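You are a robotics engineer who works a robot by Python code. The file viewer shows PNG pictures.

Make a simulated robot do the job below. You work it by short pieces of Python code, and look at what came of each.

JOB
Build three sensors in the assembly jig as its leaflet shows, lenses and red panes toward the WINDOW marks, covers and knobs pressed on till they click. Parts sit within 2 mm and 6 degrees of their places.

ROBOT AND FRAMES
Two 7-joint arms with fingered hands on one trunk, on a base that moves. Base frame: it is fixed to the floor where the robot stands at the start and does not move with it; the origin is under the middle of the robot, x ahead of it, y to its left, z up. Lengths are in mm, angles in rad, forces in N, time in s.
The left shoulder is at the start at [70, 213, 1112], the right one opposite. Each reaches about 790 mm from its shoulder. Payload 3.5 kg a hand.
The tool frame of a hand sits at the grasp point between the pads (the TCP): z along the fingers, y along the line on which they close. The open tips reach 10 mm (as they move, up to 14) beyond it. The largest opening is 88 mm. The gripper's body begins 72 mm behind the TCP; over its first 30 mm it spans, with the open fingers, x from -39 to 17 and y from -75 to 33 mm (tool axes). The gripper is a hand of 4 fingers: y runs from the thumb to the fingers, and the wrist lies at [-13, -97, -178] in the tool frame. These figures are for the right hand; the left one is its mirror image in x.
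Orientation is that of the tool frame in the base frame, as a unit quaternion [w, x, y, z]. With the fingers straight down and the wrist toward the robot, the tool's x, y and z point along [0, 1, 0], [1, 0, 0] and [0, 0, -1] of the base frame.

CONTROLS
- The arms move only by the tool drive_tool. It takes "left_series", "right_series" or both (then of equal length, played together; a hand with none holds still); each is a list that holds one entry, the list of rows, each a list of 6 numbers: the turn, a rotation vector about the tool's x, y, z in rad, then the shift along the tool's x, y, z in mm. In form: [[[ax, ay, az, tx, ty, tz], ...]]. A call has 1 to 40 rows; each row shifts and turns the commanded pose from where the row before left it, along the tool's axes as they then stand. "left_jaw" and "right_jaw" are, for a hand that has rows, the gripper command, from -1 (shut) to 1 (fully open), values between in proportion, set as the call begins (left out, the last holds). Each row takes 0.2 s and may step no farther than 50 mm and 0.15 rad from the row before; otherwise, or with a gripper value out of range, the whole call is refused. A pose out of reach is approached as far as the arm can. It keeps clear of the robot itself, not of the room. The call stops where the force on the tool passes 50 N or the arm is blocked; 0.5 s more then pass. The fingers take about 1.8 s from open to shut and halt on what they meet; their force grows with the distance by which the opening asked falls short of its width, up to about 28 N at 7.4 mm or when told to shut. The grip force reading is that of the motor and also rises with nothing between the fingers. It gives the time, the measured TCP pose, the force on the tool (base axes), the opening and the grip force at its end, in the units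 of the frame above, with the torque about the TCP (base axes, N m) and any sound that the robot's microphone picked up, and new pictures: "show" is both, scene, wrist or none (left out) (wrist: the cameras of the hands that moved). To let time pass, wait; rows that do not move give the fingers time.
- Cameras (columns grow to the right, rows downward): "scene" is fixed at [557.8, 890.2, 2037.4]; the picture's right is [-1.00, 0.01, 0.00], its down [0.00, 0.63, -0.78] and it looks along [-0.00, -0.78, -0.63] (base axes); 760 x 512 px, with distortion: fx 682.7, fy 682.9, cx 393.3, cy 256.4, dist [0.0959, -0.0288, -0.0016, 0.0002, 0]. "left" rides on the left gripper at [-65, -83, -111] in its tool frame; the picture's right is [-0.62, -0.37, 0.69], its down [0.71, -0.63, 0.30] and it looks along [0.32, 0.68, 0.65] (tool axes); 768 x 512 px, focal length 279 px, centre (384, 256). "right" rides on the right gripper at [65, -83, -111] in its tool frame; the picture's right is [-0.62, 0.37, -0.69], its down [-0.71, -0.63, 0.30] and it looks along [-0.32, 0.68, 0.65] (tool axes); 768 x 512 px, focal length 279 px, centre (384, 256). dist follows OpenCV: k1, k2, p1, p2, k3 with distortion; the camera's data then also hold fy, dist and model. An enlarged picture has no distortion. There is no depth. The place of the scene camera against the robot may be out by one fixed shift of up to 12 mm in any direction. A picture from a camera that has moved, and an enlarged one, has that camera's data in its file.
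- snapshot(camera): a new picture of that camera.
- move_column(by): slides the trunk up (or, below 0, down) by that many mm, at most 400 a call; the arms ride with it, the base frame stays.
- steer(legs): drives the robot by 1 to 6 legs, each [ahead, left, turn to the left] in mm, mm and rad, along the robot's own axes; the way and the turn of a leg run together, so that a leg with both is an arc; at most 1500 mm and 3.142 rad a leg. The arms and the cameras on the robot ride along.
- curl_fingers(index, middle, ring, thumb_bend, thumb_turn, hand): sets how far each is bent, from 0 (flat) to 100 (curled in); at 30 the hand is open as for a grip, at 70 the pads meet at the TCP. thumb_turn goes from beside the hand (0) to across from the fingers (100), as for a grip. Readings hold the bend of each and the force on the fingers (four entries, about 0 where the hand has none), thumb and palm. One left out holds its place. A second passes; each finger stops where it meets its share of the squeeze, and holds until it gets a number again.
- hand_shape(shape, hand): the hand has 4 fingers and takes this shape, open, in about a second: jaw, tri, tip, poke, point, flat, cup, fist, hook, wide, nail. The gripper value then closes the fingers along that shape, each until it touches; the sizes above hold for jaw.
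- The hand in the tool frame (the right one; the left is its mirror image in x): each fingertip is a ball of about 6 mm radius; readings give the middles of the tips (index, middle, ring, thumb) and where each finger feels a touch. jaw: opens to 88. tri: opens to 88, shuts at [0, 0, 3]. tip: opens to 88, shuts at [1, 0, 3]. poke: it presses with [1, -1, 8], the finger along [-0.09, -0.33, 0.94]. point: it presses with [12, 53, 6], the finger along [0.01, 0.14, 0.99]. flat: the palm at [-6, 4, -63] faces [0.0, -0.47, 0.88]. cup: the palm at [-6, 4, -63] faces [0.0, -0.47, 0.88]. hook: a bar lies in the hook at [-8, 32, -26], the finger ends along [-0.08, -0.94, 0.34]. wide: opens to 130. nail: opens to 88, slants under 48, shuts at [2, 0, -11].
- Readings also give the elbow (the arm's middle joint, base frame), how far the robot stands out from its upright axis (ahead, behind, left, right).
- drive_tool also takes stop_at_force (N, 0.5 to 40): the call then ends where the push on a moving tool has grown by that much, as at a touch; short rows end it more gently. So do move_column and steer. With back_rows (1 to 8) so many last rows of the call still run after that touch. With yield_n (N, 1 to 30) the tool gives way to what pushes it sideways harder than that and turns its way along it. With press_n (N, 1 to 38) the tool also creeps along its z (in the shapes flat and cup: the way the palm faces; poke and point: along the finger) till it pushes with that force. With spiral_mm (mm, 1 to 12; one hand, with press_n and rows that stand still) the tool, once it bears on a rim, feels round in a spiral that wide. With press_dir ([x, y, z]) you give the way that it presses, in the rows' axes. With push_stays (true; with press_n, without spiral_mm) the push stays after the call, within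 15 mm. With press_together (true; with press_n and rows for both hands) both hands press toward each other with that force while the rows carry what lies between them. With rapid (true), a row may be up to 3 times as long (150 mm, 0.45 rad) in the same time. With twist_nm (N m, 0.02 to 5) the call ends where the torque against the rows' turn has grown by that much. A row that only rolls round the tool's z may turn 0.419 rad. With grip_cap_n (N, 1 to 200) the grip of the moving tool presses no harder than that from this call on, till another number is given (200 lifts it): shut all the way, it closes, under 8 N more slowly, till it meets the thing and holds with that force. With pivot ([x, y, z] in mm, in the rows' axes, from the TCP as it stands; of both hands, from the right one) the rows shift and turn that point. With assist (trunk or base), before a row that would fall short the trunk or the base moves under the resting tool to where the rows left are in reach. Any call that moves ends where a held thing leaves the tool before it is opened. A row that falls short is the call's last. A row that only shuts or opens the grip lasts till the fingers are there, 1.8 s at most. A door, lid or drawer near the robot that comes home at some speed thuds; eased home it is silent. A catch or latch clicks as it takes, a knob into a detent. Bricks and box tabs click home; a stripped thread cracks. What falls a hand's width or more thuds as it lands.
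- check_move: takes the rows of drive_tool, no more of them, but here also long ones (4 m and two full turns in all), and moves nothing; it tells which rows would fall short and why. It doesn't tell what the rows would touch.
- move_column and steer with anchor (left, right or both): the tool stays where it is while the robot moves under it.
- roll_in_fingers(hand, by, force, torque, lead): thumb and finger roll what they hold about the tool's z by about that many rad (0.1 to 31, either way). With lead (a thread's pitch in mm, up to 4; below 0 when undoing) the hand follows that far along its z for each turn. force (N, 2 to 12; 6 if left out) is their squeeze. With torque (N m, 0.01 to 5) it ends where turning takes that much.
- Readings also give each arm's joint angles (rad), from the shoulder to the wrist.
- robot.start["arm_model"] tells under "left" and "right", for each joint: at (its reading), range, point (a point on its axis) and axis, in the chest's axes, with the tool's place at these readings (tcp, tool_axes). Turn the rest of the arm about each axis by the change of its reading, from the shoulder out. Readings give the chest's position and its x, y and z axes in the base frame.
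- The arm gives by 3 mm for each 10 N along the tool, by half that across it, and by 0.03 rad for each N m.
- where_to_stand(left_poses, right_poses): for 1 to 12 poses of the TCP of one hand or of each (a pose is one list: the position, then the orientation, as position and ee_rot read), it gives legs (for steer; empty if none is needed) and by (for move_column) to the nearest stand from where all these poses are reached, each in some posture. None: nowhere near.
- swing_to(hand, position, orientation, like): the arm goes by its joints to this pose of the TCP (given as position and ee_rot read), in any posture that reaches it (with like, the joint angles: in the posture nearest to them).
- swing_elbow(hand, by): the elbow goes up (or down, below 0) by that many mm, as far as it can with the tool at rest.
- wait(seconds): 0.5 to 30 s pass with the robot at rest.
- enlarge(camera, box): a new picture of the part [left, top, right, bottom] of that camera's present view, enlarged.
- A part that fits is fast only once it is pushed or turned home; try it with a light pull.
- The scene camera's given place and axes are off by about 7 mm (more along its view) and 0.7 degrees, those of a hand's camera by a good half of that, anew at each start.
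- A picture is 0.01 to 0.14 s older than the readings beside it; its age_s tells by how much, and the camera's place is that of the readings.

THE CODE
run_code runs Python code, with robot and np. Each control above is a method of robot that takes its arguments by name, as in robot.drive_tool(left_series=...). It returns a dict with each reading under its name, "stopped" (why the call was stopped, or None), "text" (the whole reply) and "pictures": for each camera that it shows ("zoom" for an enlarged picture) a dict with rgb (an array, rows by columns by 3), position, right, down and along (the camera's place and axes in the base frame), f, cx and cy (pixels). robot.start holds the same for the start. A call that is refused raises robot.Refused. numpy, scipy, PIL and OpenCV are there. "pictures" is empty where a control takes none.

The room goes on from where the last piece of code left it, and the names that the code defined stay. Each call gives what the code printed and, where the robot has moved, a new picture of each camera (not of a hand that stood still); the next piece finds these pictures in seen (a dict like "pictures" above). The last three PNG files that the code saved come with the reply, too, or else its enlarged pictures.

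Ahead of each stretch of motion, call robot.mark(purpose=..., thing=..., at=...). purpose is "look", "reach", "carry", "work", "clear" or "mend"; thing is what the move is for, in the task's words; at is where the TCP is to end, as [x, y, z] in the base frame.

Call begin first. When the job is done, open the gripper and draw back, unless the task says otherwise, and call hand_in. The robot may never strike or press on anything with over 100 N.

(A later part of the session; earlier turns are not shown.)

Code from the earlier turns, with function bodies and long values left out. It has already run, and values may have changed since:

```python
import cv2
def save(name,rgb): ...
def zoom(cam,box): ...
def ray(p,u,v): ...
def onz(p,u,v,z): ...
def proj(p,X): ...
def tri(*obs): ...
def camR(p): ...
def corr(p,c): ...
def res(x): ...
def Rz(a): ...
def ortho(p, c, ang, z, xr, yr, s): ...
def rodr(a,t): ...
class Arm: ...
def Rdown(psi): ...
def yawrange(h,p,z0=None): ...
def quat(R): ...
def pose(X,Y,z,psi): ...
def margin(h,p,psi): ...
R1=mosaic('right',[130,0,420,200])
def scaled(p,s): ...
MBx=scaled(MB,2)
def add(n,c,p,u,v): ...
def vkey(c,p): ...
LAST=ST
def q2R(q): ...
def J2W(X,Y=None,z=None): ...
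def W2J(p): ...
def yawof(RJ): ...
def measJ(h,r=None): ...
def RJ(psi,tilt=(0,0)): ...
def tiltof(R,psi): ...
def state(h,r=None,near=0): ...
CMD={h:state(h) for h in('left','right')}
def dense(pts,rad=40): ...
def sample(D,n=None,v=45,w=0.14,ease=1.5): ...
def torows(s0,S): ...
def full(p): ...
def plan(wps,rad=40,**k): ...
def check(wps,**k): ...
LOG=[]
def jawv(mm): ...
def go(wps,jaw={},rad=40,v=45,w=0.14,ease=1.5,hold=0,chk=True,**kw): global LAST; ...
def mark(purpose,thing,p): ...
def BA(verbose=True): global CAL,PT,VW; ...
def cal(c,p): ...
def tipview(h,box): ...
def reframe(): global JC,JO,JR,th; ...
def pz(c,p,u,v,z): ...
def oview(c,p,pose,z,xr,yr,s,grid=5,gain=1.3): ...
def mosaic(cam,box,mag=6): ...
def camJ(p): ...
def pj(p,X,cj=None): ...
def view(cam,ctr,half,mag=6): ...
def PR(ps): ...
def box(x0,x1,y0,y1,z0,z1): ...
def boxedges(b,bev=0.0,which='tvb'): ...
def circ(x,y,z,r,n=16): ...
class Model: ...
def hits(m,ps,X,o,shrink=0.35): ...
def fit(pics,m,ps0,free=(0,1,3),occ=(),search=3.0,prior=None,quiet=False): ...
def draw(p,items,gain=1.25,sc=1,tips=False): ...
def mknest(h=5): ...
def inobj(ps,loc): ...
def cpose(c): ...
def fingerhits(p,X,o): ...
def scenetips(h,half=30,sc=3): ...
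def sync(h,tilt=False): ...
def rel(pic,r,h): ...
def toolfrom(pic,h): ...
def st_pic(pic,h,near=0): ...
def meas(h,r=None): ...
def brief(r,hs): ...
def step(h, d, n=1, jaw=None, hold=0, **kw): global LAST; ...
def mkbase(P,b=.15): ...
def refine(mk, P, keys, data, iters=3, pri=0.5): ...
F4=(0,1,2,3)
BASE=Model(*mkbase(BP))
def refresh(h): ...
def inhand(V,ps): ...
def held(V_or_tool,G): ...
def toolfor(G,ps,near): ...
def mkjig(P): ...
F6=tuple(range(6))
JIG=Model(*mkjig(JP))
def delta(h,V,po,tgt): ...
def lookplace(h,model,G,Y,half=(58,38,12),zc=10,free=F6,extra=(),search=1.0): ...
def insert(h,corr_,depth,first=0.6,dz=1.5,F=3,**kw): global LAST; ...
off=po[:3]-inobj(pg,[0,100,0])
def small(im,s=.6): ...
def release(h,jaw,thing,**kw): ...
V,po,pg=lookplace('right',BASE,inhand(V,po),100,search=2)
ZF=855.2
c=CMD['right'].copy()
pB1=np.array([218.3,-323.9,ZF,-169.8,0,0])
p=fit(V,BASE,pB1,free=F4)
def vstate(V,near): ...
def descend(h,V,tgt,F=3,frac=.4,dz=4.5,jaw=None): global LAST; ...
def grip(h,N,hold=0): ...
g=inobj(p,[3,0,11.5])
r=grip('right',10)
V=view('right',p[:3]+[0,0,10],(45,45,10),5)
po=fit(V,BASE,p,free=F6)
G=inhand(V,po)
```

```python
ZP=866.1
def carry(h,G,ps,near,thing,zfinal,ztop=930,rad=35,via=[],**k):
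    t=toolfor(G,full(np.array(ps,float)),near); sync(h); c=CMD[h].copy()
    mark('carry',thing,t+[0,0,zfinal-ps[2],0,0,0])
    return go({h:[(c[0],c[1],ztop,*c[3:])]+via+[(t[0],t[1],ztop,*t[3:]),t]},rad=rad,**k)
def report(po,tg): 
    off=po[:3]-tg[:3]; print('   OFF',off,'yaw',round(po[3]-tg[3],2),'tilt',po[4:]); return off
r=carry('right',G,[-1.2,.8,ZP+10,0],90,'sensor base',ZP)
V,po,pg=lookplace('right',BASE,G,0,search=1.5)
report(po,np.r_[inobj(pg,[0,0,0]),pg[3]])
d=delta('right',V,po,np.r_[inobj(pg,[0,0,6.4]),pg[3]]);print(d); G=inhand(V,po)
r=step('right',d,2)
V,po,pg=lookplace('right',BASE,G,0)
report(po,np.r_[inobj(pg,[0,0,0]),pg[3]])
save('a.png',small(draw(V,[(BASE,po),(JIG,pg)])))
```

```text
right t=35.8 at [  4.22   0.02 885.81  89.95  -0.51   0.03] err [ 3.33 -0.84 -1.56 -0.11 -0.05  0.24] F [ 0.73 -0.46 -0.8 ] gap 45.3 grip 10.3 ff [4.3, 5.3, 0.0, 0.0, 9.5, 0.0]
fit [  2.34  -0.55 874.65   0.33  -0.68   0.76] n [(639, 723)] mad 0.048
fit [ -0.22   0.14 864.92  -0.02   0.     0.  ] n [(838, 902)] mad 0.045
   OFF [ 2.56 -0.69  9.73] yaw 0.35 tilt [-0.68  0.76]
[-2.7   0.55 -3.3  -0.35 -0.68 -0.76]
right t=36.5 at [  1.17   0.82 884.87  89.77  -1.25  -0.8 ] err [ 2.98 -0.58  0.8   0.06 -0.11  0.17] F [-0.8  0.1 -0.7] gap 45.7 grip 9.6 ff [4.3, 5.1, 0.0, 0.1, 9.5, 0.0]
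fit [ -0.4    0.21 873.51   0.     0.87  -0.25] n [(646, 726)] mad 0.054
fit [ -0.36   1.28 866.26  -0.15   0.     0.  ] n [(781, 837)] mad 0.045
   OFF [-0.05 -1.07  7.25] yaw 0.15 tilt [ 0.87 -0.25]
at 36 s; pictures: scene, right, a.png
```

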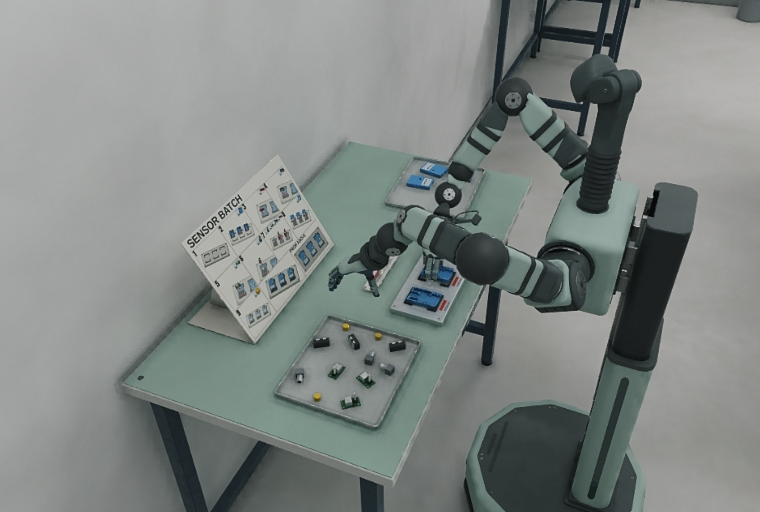

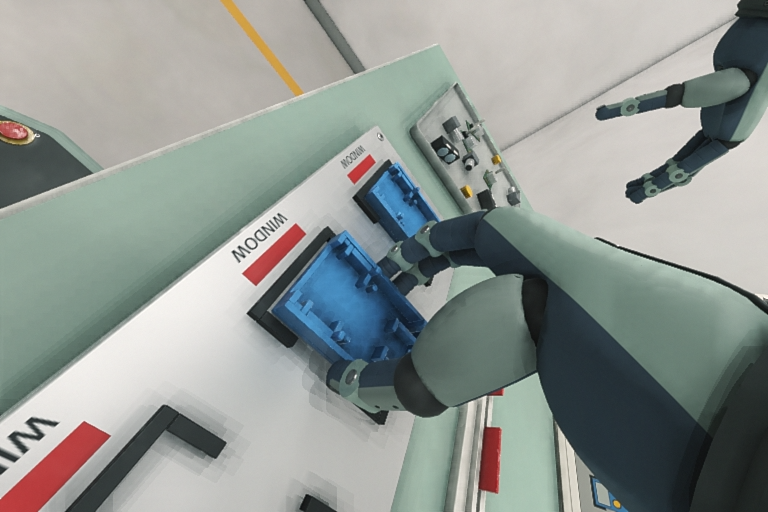

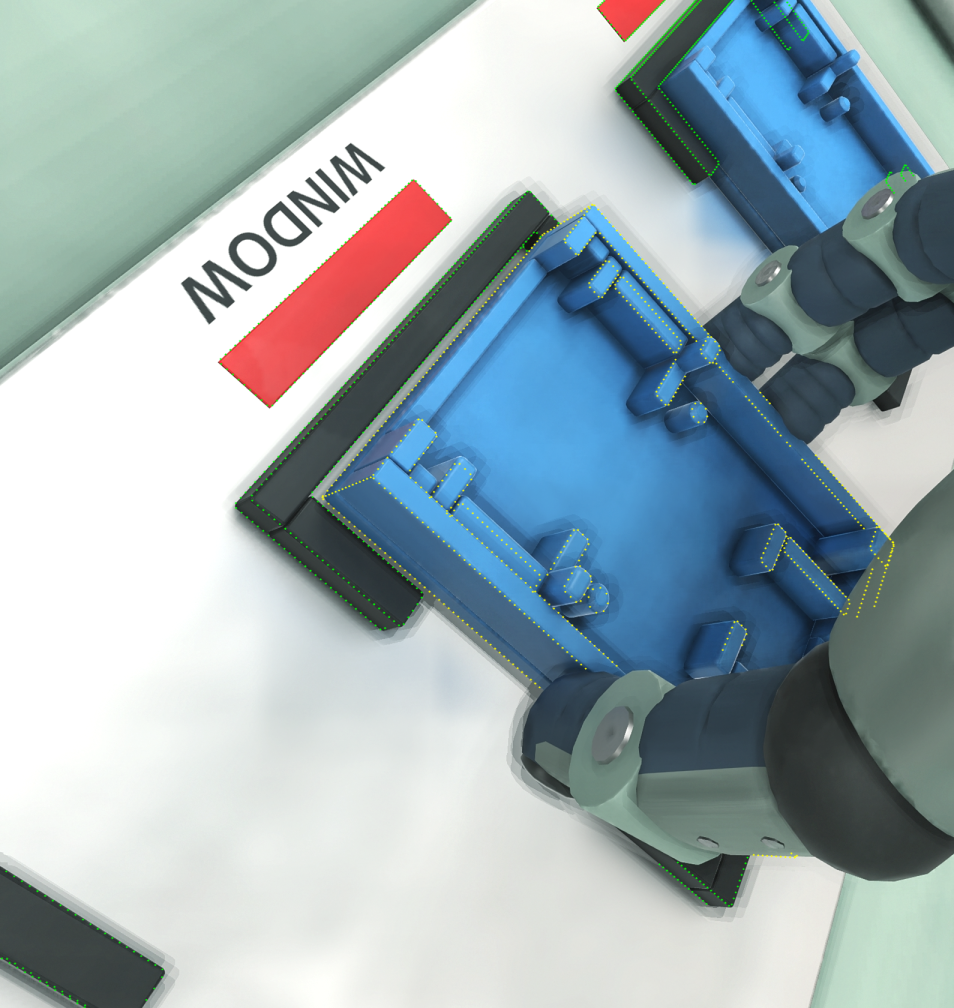

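```python
d=delta('right',V,po,np.r_[inobj(pg,[0,0,6.2]),pg[3],po[4],po[5]]);print(d); G=inhand(V,po)
r=step('right',d,1)
V,po,pg=lookplace('right',BASE,G,0)
off=report(po,np.r_[inobj(pg,[0,0,0]),pg[3]])
if np.abs(off[:2]).max()<.6:
    r=insert('right',[-off[0],-off[1],0,pg[3]-po[3]],off[2]+1)
    V,po,pg=lookplace('right',BASE,G,0)
    off=report(po,np.r_[inobj(pg,[0,0,0]),pg[3]])
save('a.png',small(draw(V,[(BASE,po),(JIG,pg)])))
```

```text
[ 0.05  1.06 -1.05 -0.15  0.    0.  ]
right t=37.1 at [  0.13   2.25 885.13  89.29  -1.32  -0.68] err [ 1.89 -0.21  2.11 -0.27 -0.18  0.29] F [ 0.51  0.86 -0.9 ] gap 45.7 grip 10.1 ff [4.4, 5.1, 0.0, 0.0, 9.5, 0.0]
fit [ -1.48   1.68 873.75  -0.48   0.97  -0.11] n [(652, 726)] mad 0.052
fit [ -0.87   1.38 866.94  -0.11   0.     0.  ] n [(748, 811)] mad 0.055
   OFF [-0.61  0.3   6.81] yaw -0.37 tilt [ 0.97 -0.11]
at 37 s; pictures: scene, a.png
```

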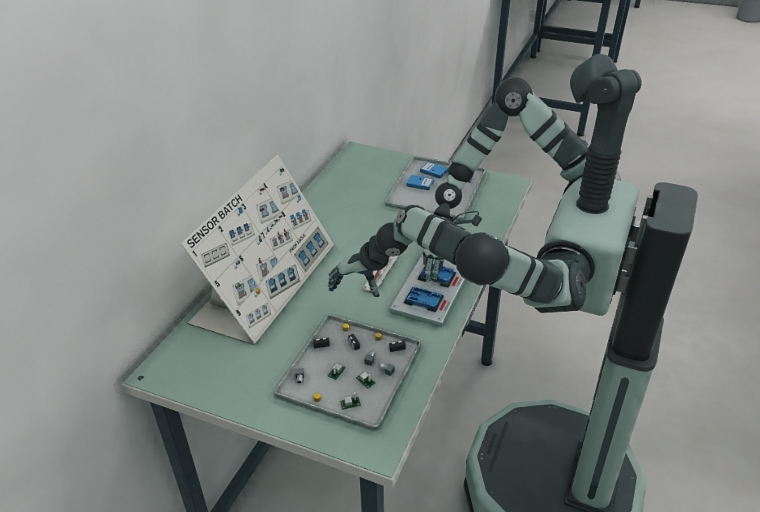

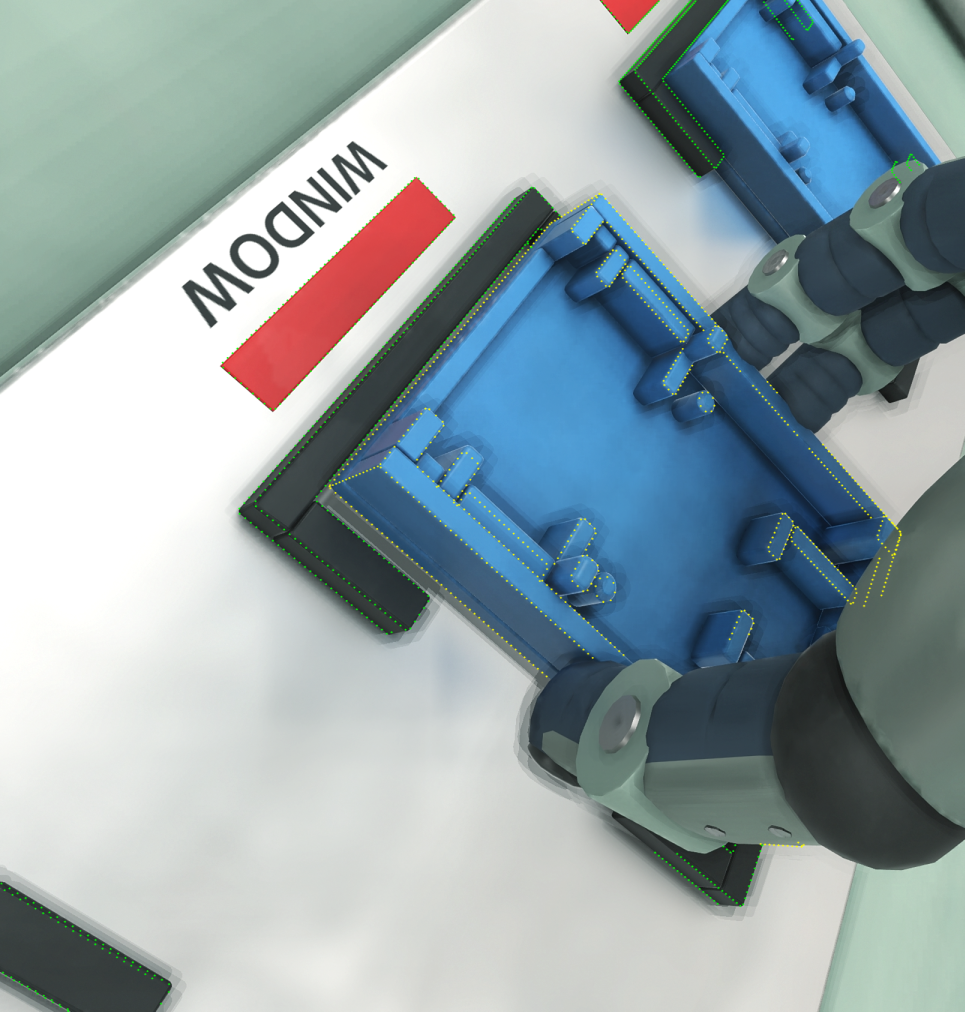

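```python
r=insert('right',[.7,-.25,0,.3],off[2]+1.2)
V,po,pg=lookplace('right',BASE,G,0)
off=report(po,np.r_[inobj(pg,[0,0,0]),pg[3]])
save('a.png',small(draw(V,[(BASE,po),(JIG,pg)])))
```

```text
right t=38.6 at [  0.26   1.48 881.47  89.87  -1.22  -0.58] err [ 1.32 -0.73  6.46  0.01 -0.08  0.38] F [ 0.32 -0.52 -0.2 ] gap 46.4 grip 10.6 ff [4.5, 5.4, 0.0, 0.0, 10.1, 0.0]
STOPPED stopped in row 5 (right hand): the force on the tool changed by as much as was asked; the commanded pose now lies on the row's line, as far along as the tool got
stopped in row 5 (right hand): the force on the tool changed by as much as was asked; the commanded pose now lies on the row's line, as far along as the tool got
moved [ 0.13 -0.76 -3.66  0.58  0.1   0.09]
fit [ -2.07   1.14 870.13  -0.53   1.36   2.61] n [(623, 718)] mad 0.054
fit [ -1.61   0.88 866.88  -0.04   0.     0.  ] n [(729, 781)] mad 0.057
   OFF [-0.47  0.26  3.24] yaw -0.49 tilt [1.36 2.61]
at 39 s; pictures: scene, right, a.png
```

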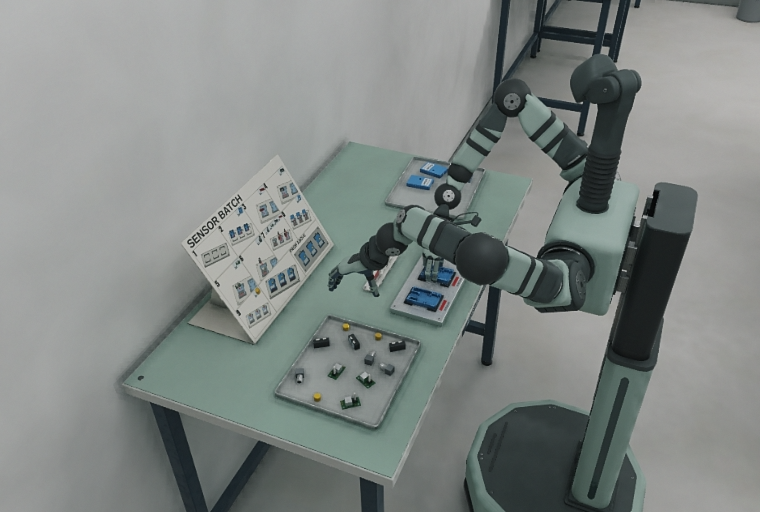

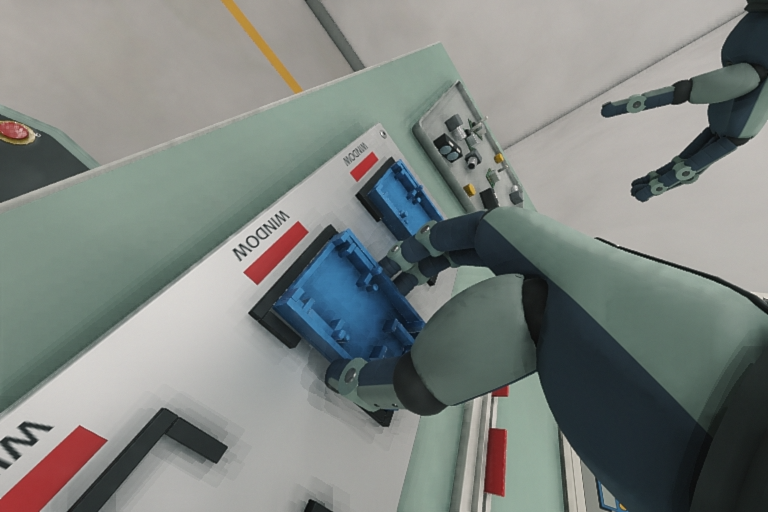

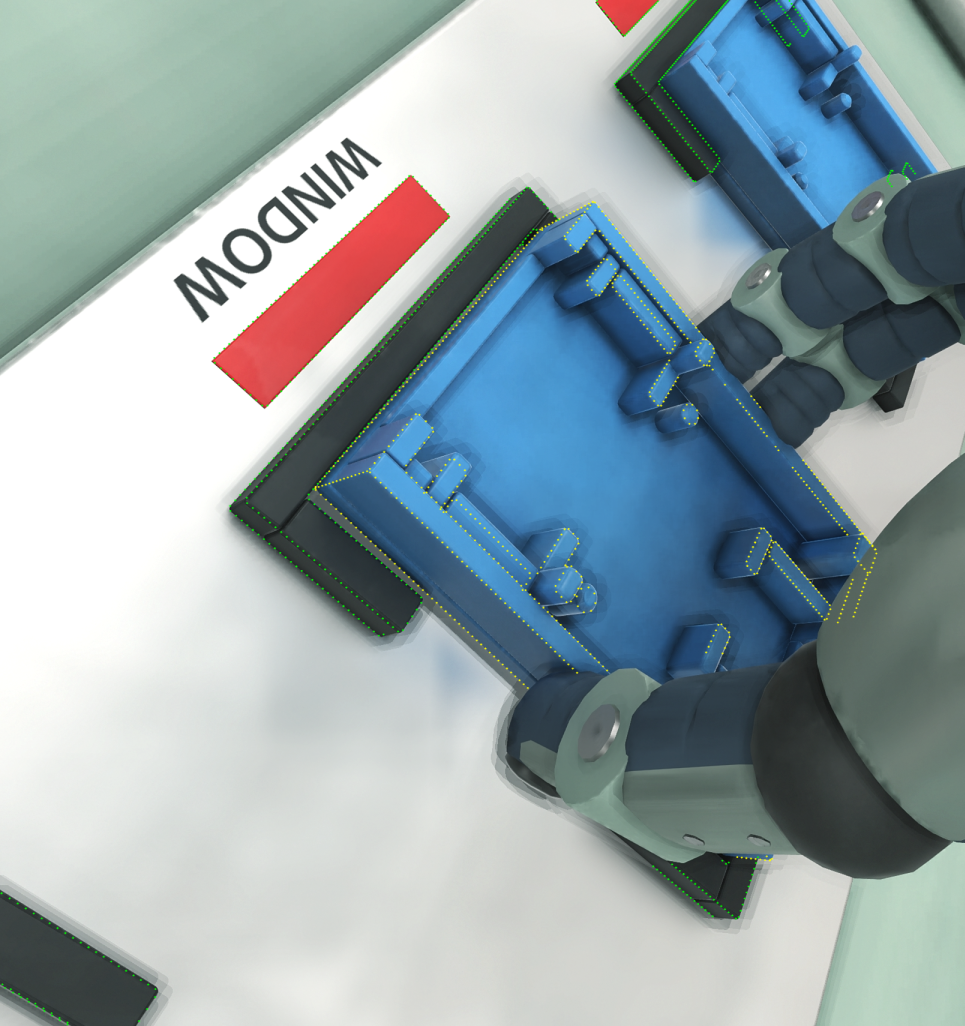

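```python
G=inhand(V,po); sync('right')
r=insert('right',[1.0,-.45,0,.5],4.6,first=0.0,dz=1.2)
V,po,pg=lookplace('right',BASE,G,0,search=1.5)
off=report(po,np.r_[inobj(pg,[0,0,0]),pg[3]])
save('a.png',small(draw(V,[(BASE,po),(JIG,pg)])))
```

```text
right t=40.3 at [  1.19   0.91 877.54  90.15  -1.22  -0.81] err [-0.07 -0.13  0.68 -0.21 -0.08  0.15] F [-0.44 -0.51  0.6 ] gap 46.3 grip 10.0 ff [4.2, 5.1, 0.0, 0.1, 10.6, 0.1]
STOPPED stopped in row 5 (right hand): the force on the tool changed by as much as was asked; the commanded pose now lies on the row's line, as far along as the tool got
stopped in row 5 (right hand): the force on the tool changed by as much as was asked; the commanded pose now lies on the row's line, as far along as the tool got
moved [ 0.93 -0.58 -3.92  0.29 -0.01 -0.23]
fit [ -0.58   0.28 866.36  -0.02   0.56   0.02] n [(575, 731)] mad 0.061
fit [ -0.72  -0.   865.49  -0.14   0.     0.  ] n [(824, 893)] mad 0.059
   OFF [0.15 0.28 0.88] yaw 0.12 tilt [0.56 0.02]
at 40 s; pictures: scene, a.png
```

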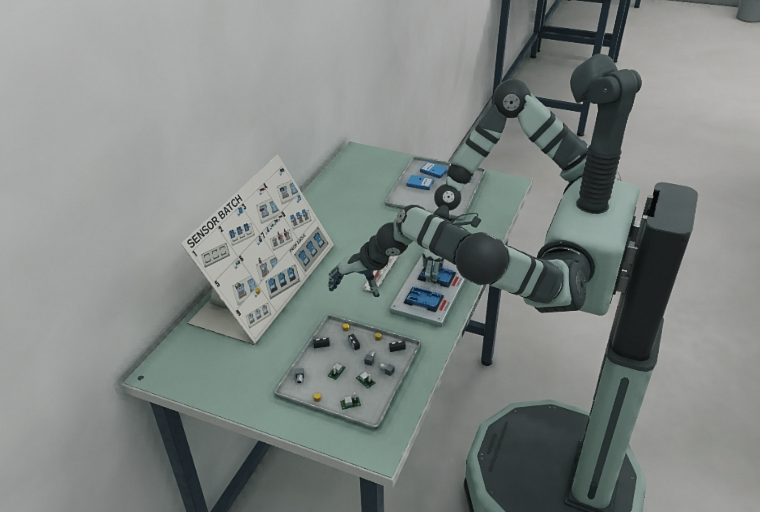

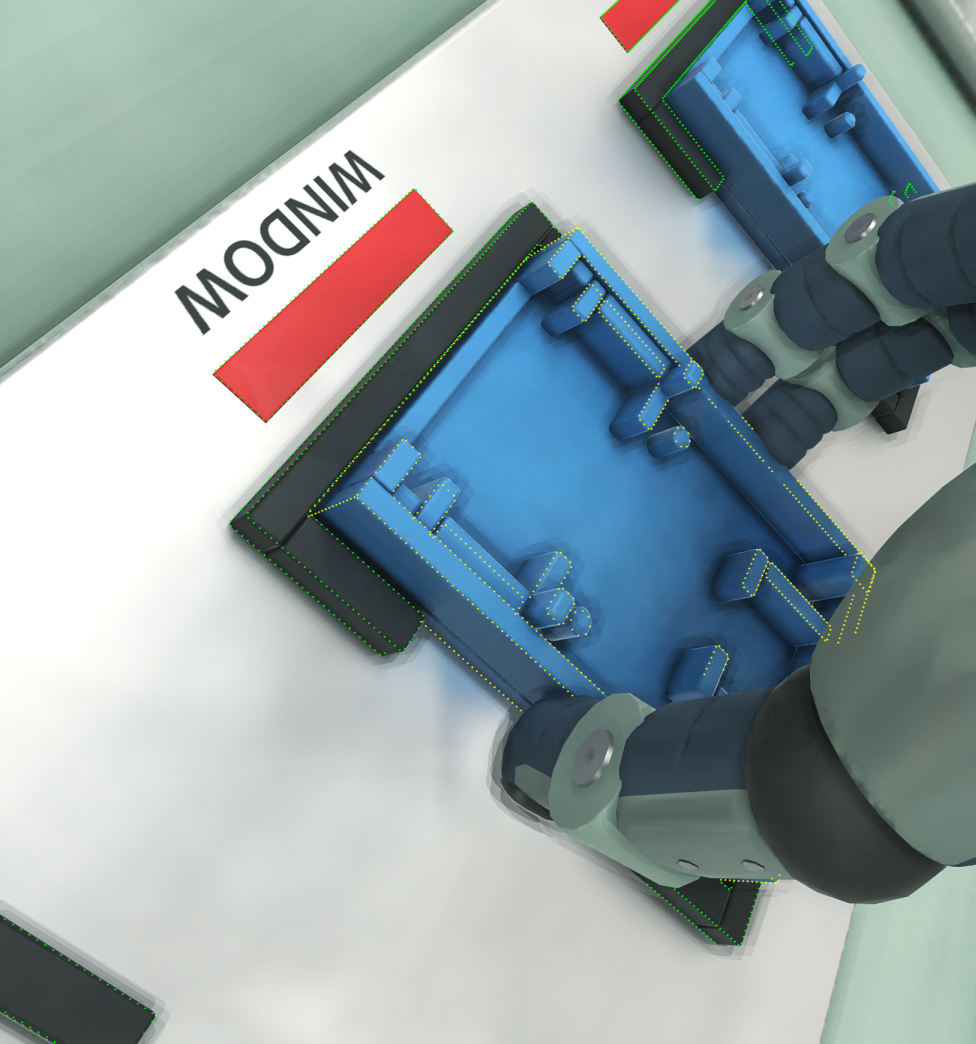

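```python
release('right',58,'sensor base')
V,po,pg=lookplace('right',BASE,inhand(V,po),0,search=1.5)
report(po,np.r_[inobj(pg,[0,0,0]),pg[3]])
VN2=V
a=pz('right',R1,1094,913,867.7) if False else None
cs=[pz('s',MBx,*uv,867.7) for uv in[(830,338),(1105,376),(1146,280)]];print(cs)
c=(cs[0]+cs[2])/2
pB3=fit([R1,MBx],BASE,[c[0],c[1],855.5,2],free=F4)
sync('right'); c=CMD['right'].copy()
def checkpath(h,pts):
    D=[CMD[h]]
    for p in pts:
        p=full(np.array(p,float)); n=int(max(1,np.ceil(abs(p[3]-D[-1][3])/30),np.ceil(np.linalg.norm((p-D[-1])[:3])/150))); D+=list(np.linspace(D[-1],p,n+1)[1:])
    r=robot.check_move(**{h+'_series':[torows(D[0],D[1:])]}); print(len(D)-1,[l for l in r['text'].split('\n') if 'fingertips' not in l])
checkpath('right',[(c[0],c[1],930,c[3]),(pB3[0],pB3[1],930,-88),(pB3[0],pB3[1],866,-88),(pB3[0],pB3[1],930,-88),(0,-100,930,-90),(0,-100,876,-90)])
checkpath('right',[(c[0],c[1],930,c[3]),(pB3[0],pB3[1],930,92),(pB3[0],pB3[1],866,92),(pB3[0],pB3[1],930,92),(0,-100,930,90),(0,-100,876,90)])
save('a.png',small(draw(R1,[(BASE,pB3)])[550:1000,850:1400],1))
```

```text
right t=41.8 at [  1.11   1.42 877.36  90.16  -1.32  -0.79] err [-0.15  0.38  0.5  -0.21 -0.18  0.18] F [1.29 0.53 0.6 ] gap 57.6 grip 0.1 ff [0.0, 0.1, 0.1, 0.0, 0.1, 0.0]
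fit [ -0.68   0.04 866.47  -0.08  -0.13  -0.01] n [(651, 770)] mad 0.070
fit [ -0.74  -0.05 865.62  -0.14   0.     0.  ] n [(834, 890)] mad 0.061
   OFF [0.06 0.09 0.85] yaw 0.06 tilt [-0.13 -0.01]
[array([ 135.22, -483.25,  867.7 ]), array([  60.88, -492.81,  867.7 ]), array([  65.04, -543.51,  867.7 ])]
fit [ 100.29 -513.78  855.59    4.98    0.      0.  ] n [(957, 1064), (887, 1003)] mad 0.139
13 ['every row is in reach']
11 ['right hand would fall short: row 5, 6, 7 (row 5: the arm is stretched; short by 15.0 mm and 0.0 rad; another posture of the arm reaches the last pose; with assist the robot looks for a place from which the rows are in reach)']
at 42 s; pictures: scene, right, a.png
```

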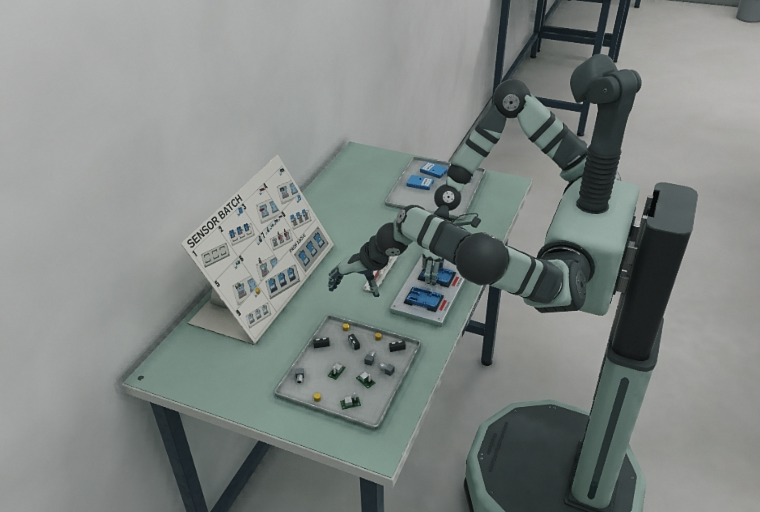

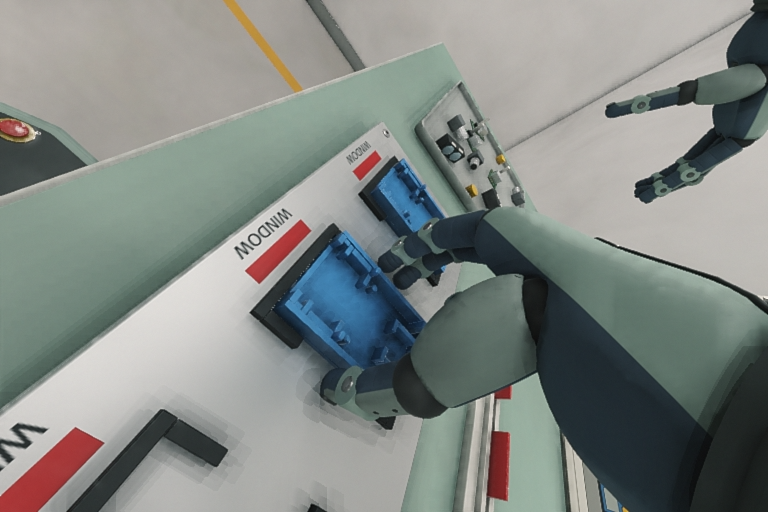

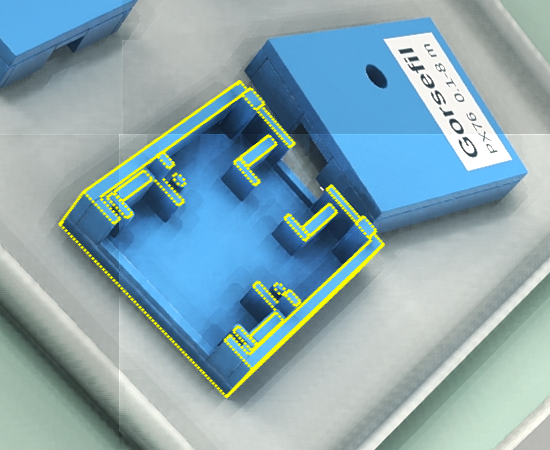

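```python
def reach(h,t,thing,zfinal,ztop=930,rad=40,via=[],jaw=None,**k):
    t=full(np.array(t,float)); sync(h); c=CMD[h].copy(); mark('reach',thing,(t[0],t[1],zfinal))
    return go({h:[(c[0],c[1],max(ztop,c[2]+1),*c[3:])]+via+[(t[0],t[1],ztop,*t[3:]),t]},rad=rad,jaw={} if jaw is None else {h:jaw},**k)
r=reach('right',[pB3[0],pB3[1],886,-85],'sensor base',866.8)
V=view('right',pB3[:3]+[0,0,10],(45,45,10),5)
p=fit(V,BASE,pB3,free=F4)
save('a.png',small(draw(V,[(BASE,p)],tips=True),.7))
```

```text
right t=47.9 at [ 101.4  -512.24  886.75  -84.97    0.17   -0.26] err [ 1.1   1.53  0.75  0.03  0.17 -0.26] F [0.51 0.86 1.1 ] gap 57.6 grip 0.1 ff [0.0, 0.0, 0.1, 0.1, 0.0, 0.1]
fit [  98.92 -515.14  856.15    4.79    0.      0.  ] n [(727, 821)] mad 0.049
at 48 s; pictures: scene, right, a.png
```

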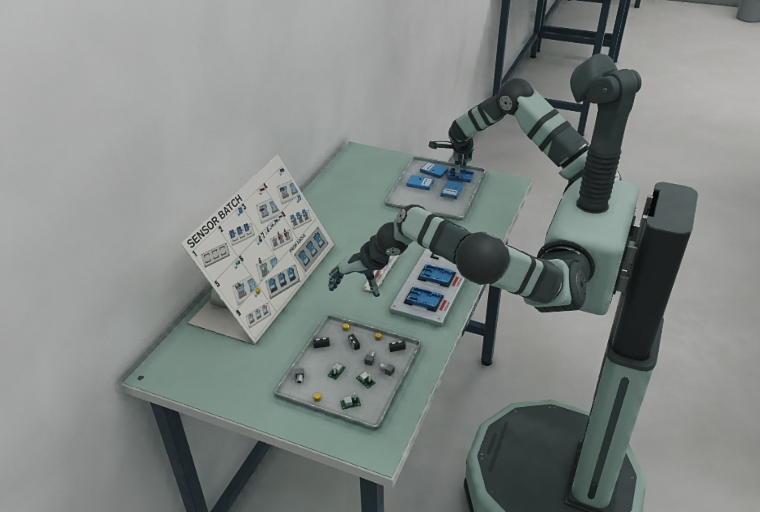

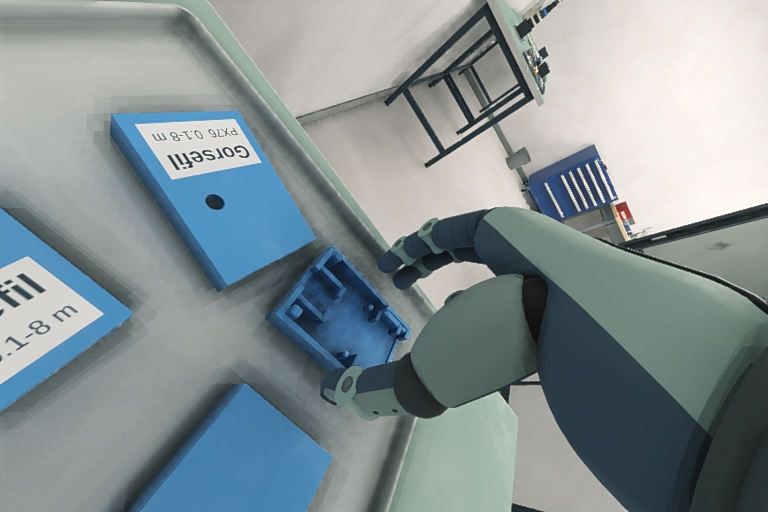

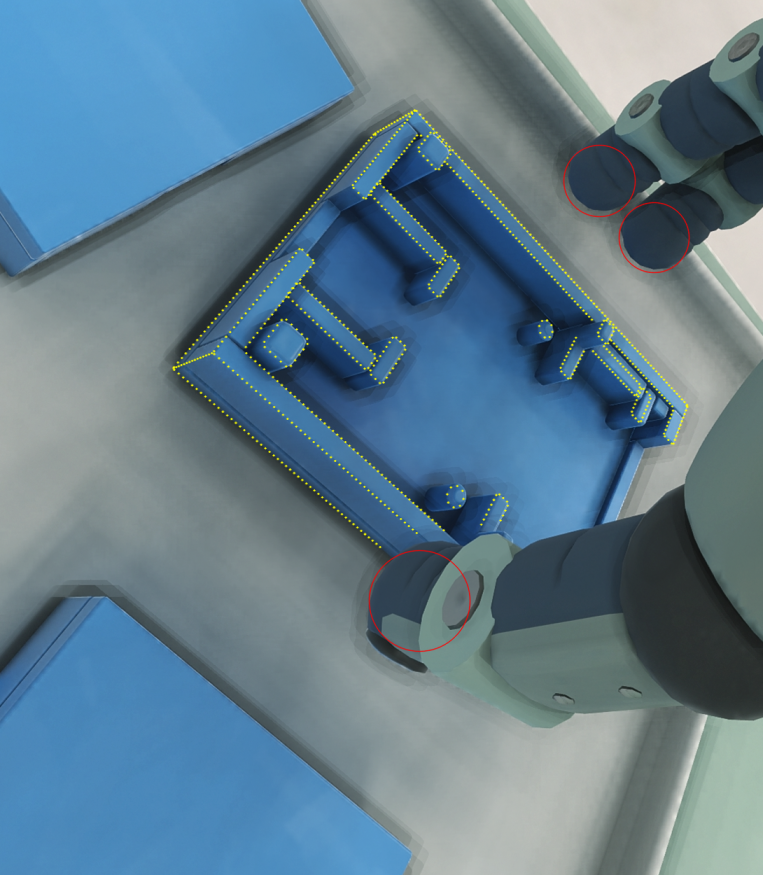

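```python
VC2=mosaic('right',[95,100,330,305],5)
g=inobj(p,[0,0,11.3])
r=descend('right',V,[*g,p[3]-90])
assert not r['stopped']
r=grip('right',12)
V=view('right',p[:3]+[0,0,10],(45,45,10),5)
po=fit(V,BASE,p,free=F6); G=inhand(V,po); print(G[0])
r=carry('right',G,[-.5,-100,ZP+10,0],-90,'sensor base',ZP)
V=view('right',[8,-100,ZP+10],(58,40,12),6)
po=fit(V,BASE,held(V,G),free=F6,search=1.5)
pg=fit(V,JIG,[0,0,ZP,0],free=F4,occ=[(BASE,po)],search=3)
report(po,np.r_[inobj(pg,[0,-100,0]),pg[3]])
save('a.png',small(draw(V,[(BASE,po),(JIG,pg)])))
```

```text
right t=49.3 at [  99.7  -515.2   865.16  -85.15   -0.04    0.08] err [ 1.88  1.47 -1.53  0.1   0.13 -0.18] F [-0.61  0.18 -0.2 ] gap 57.6 grip 0.1 ff [0.0, 0.0, 0.0, 0.0, 0.1, 0.1]
want [  98.92 -515.14  867.45  -85.21    0.      0.  ]
right t=50.6 at [  99.64 -515.3   865.4   -85.15   -0.07    0.09] err [ 1.82  1.37 -1.3   0.1   0.1  -0.17] F [-0.04  0.63  0.  ] gap 46.8 grip 11.9 ff [5.8, 5.0, 0.0, 0.0, 10.7, 0.0]
[[6.6, 29.4, 2.4], [-7.2, 29.4, 2.6], [-21.1, -6.7, -49.9], [-0.1, -31.0, 3.0]] [[6.8, 25.5, 2.6], [-6.7, 24.7, 3.3], None, [-0.2, -27.1, 2.5]]
fit [  99.99 -515.61  854.26    4.98   -0.31   -0.12] n [(668, 784)] mad 0.053
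[ 0.31  0.33 11.14]
right t=54.3 at [ -4.22 -99.35 888.57 -90.04   0.48  -0.24] err [-3.42  0.37  1.33  0.09  0.24 -0.2 ] F [-0.55  1.07  0.  ] gap 46.6 grip 12.0 ff [5.8, 5.1, 0.1, 0.1, 10.8, 0.0]
fit [ -3.71 -99.14 877.41   0.38   0.21   1.32] n [(666, 777)] mad 0.071
fit [ -1.65  -1.07 865.2   -0.04   0.     0.  ] n [(416, 450)] mad 0.029
   OFF [-1.99  1.92 12.22] yaw 0.41 tilt [0.21 1.32]
at 54 s; pictures: scene, right, a.png
```

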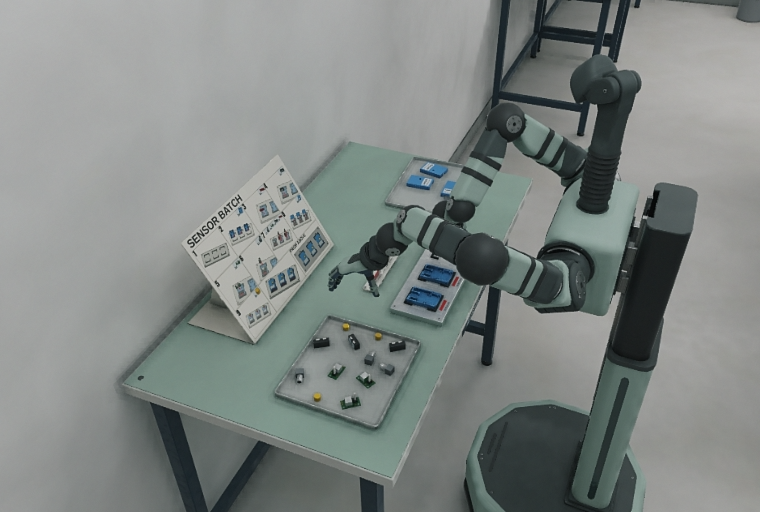

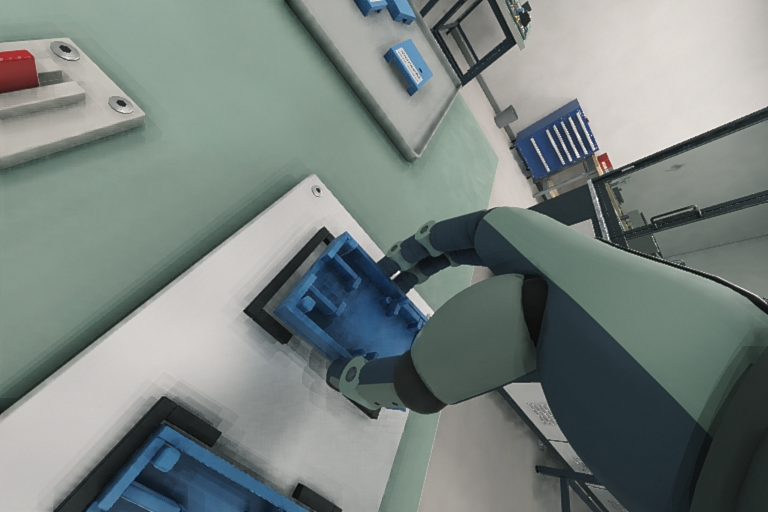

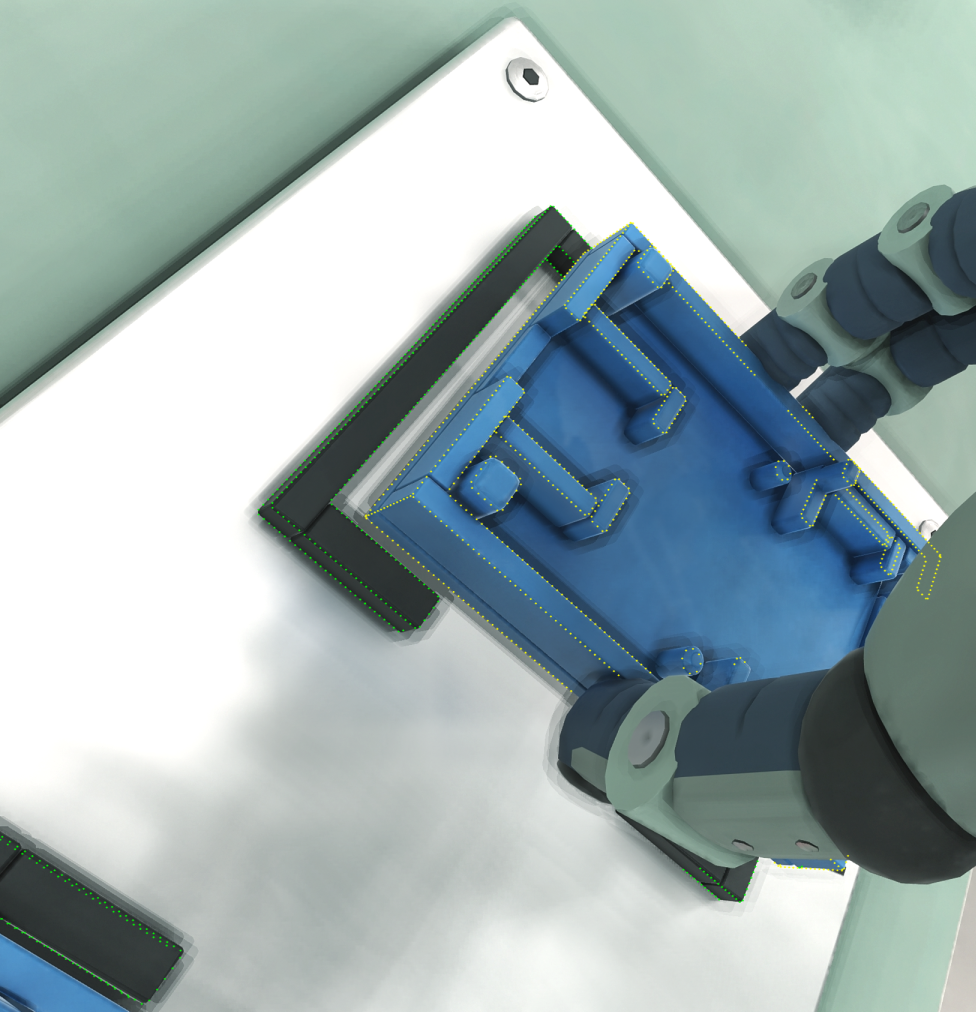

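```python
def look3():
    V=view('right',[8,-100,ZP+10],(58,40,12),6)
    po=fit(V,BASE,held(V,G),free=F6,search=1.0)
    pg=fit(V,JIG,[0,0,ZP,0],free=F4,occ=[(BASE,po)],search=3)
    return V,po,pg,report(po,np.r_[inobj(pg,[0,-100,0]),pg[3]])
d=delta('right',V,po,np.r_[inobj(pg,[0,-100,6.6]),pg[3]]);print(d); G=inhand(V,po)
r=step('right',d,2,hold=1)
V,po,pg,off=look3()
if np.abs(off[:2]).max()<.45 and abs(po[3]-pg[3])<.4:
    r=insert('right',[-off[0],-off[1],0,pg[3]-po[3]],off[2]+.7)
    V,po,pg,off=look3()
save('a.png',small(draw(V,[(BASE,po),(JIG,pg)])))
```

```text
[ 1.73 -1.88 -5.63 -0.41 -0.2   1.32]
right t=55.0 at [  -0.17 -101.35  884.38  -90.34    0.19    1.02] err [-1.11  0.25  2.77  0.19  0.14 -0.27] F [-0.52 -0.32 -0.9 ] gap 46.6 grip 12.0 ff [5.7, 5.0, 0.0, 0.1, 10.8, 0.0]
fit [   0.59 -101.16  873.3     0.09   -0.03    0.07] n [(676, 777)] mad 0.059
fit [ -0.5   -0.33 866.55   0.01   0.     0.  ] n [(304, 414)] mad 0.060
   OFF [ 1.07 -0.83  6.75] yaw 0.08 tilt [-0.03  0.07]
at 55 s; pictures: scene, right, a.png
```

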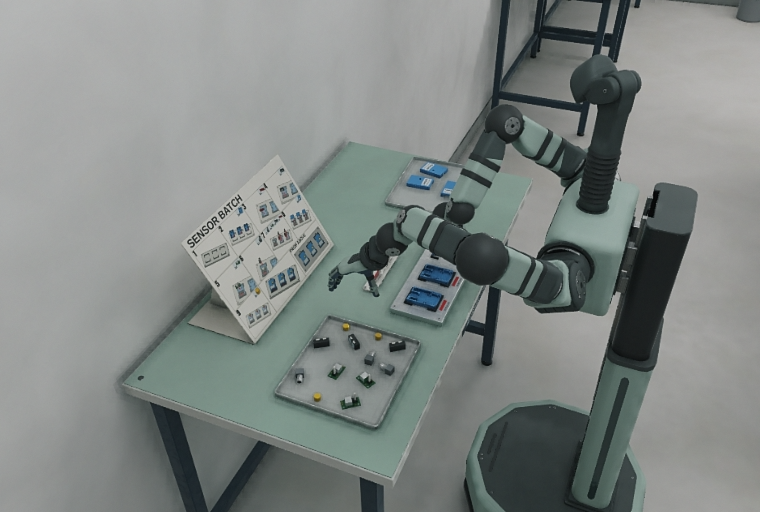

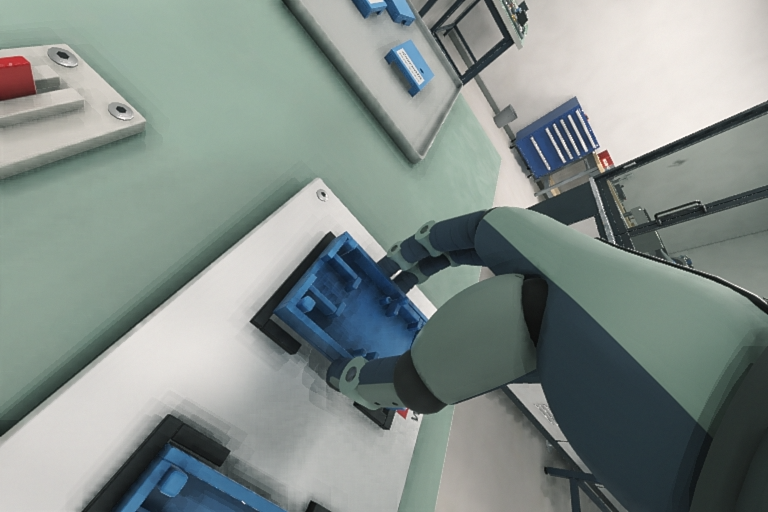

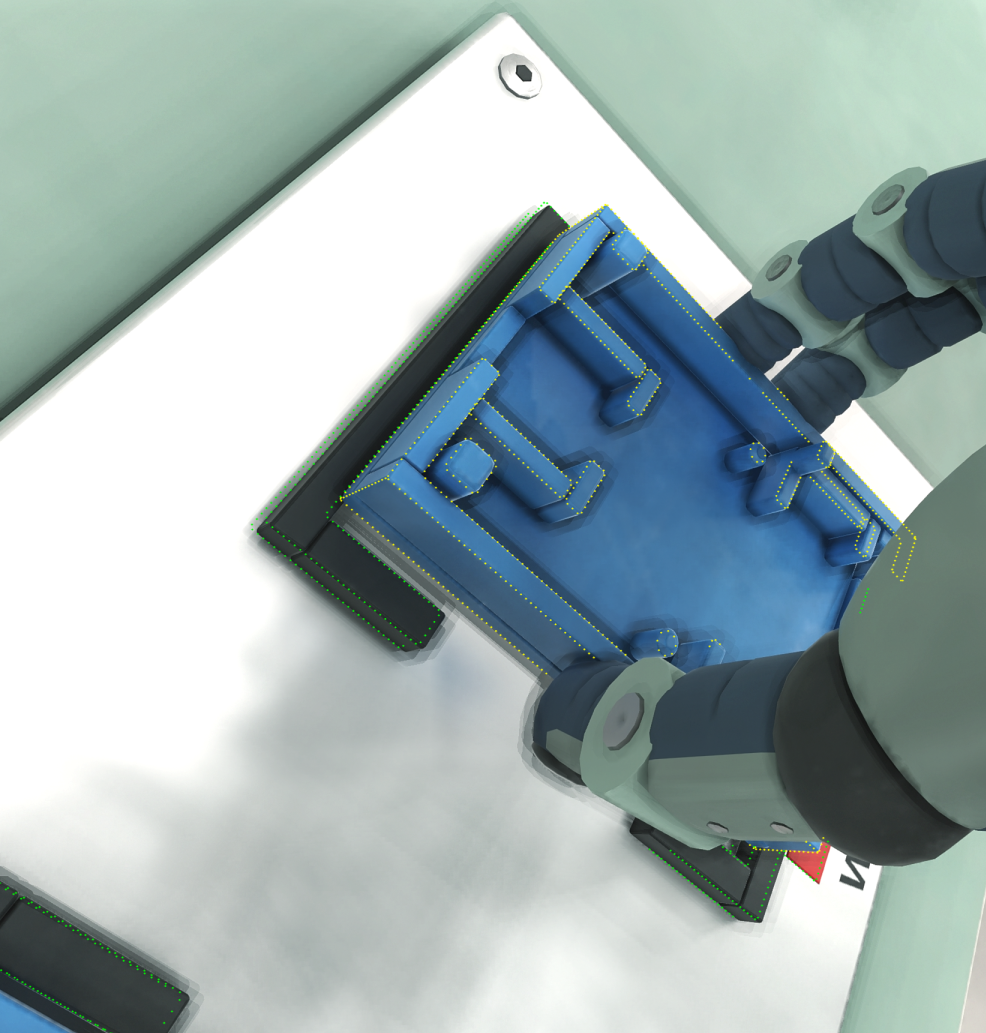

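```python
_fit=fit
def score(pics,m,ps,occ=()):
    tot=0;N=0
    for p in pics:
        cj=camJ(p);R=PR(ps);X=m.P@R.T+ps[:3];ok=~hits(m,ps,X,cj[0])&~fingerhits(p,X,cj[0])
        for mm,pp in occ: ok&=~hits(mm,full(np.array(pp,float)),X,cj[0],-0.3)
        uv=pj(p,X,cj);H,W=p['rgb'].shape[:2];ok&=(uv[:,0]>4)&(uv[:,0]<W-5)&(uv[:,1]>4)&(uv[:,1]<H-5)
        if not ok.any(): continue
        t=pj(p,X+m.T@R.T*.1,cj)-uv;t/=np.linalg.norm(t,axis=1)[:,None]+1e-12;n=np.c_[-t[:,1],t[:,0]][ok]
        q=(uv[ok][:,None]+n[:,None]*np.array([-1.2,0,1.2])[None,:,None]).astype(np.float32)
        gx=cv2.remap(p['g'][0],q[...,0],q[...,1],1);gy=cv2.remap(p['g'][1],q[...,0],q[...,1],1)
        tot+=np.sqrt(np.linalg.norm(gx*n[:,None,0:1]+gy*n[:,None,1:2],axis=-1).max(1)).sum();N+=ok.sum()
    return tot/max(N,1)
def fit(pics,m,ps0,free=(0,1,3),occ=(),search=3.0,prior=None,quiet=False,zs=None):
    if isinstance(pics,dict): pics=[pics]
    ps0=full(np.array(ps0,float)); C=[]
    if zs is None: zs=(0,-1.2,1.2) if (2 in free and search>=2) else (0,)
    for dz in zs:
        p=_fit(pics,m,ps0+[0,0,dz,0,0,0],free,occ,search,prior,True)
        if search: p=_fit(pics,m,p,free,occ,.7,prior,True) if not prior else p
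        C.append((score(pics,m,p,occ),p))
    sc,p=max(C,key=lambda c:c[0])
    if not quiet: print('fit',p,'score',np.round([c[0] for c in C],3))
    return p
pg=fit(V,JIG,[0,0,ZP,0],free=F4,occ=[(BASE,po)],search=3)
off=report(po,np.r_[inobj(pg,[0,-100,0]),pg[3]])
save('a.png',small(draw(V,[(BASE,po),(JIG,pg)])))
```

```text
fit [ -1.2   -0.24 866.82   0.03   0.     0.  ] score [1.01 1.01 1.01]
   OFF [ 1.74 -0.92  6.48] yaw 0.06 tilt [-0.03  0.07]
at 55 s; pictures: a.png
```

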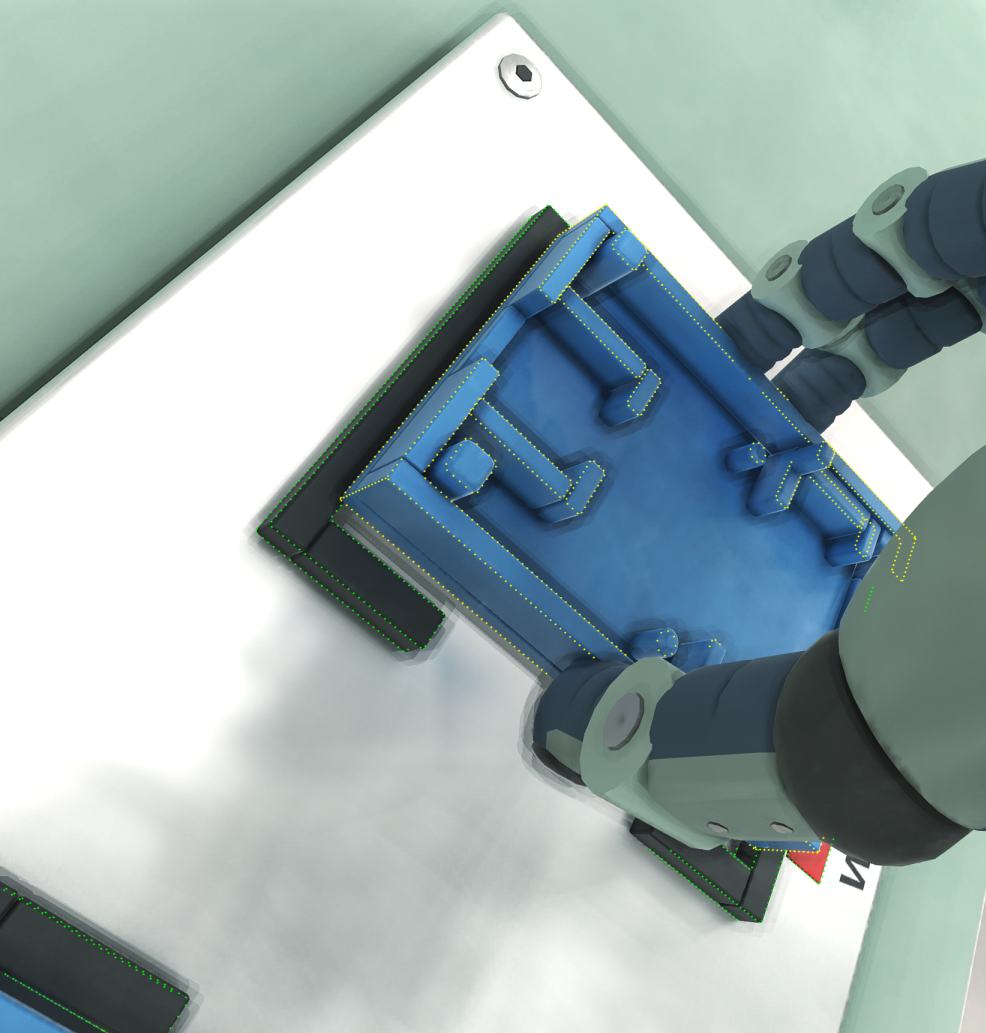

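```python
G=inhand(V,po)
r=step('right',[-off[0],-off[1],-.4,pg[3]-po[3]],1,hold=1)
V,po,pg,off=look3()
if np.abs(off[:2]).max()<.45 and abs(po[3]-pg[3])<.4:
    r=insert('right',[-off[0],-off[1],0,pg[3]-po[3]],off[2]+.7)
    V,po,pg,off=look3()
save('a.png',small(draw(V,[(BASE,po),(JIG,pg)])))
```

```text
right t=55.5 at [  -1.97 -101.51  882.77  -90.48    0.19    1.02] err [-1.17 -0.83  1.56  0.11  0.15 -0.27] F [0.24 0.21 0.4 ] gap 46.6 grip 12.5 ff [5.7, 5.1, 0.0, 0.0, 10.8, 0.0]
fit [  -1.27 -101.41  871.61   -0.04   -0.1     0.1 ] score [0.83]
fit [ -1.46  -0.82 865.53  -0.09   0.     0.  ] score [1. 1. 1.]
   OFF [ 0.35 -0.59  6.07] yaw 0.04 tilt [-0.1  0.1]
at 56 s; pictures: scene, a.png
```

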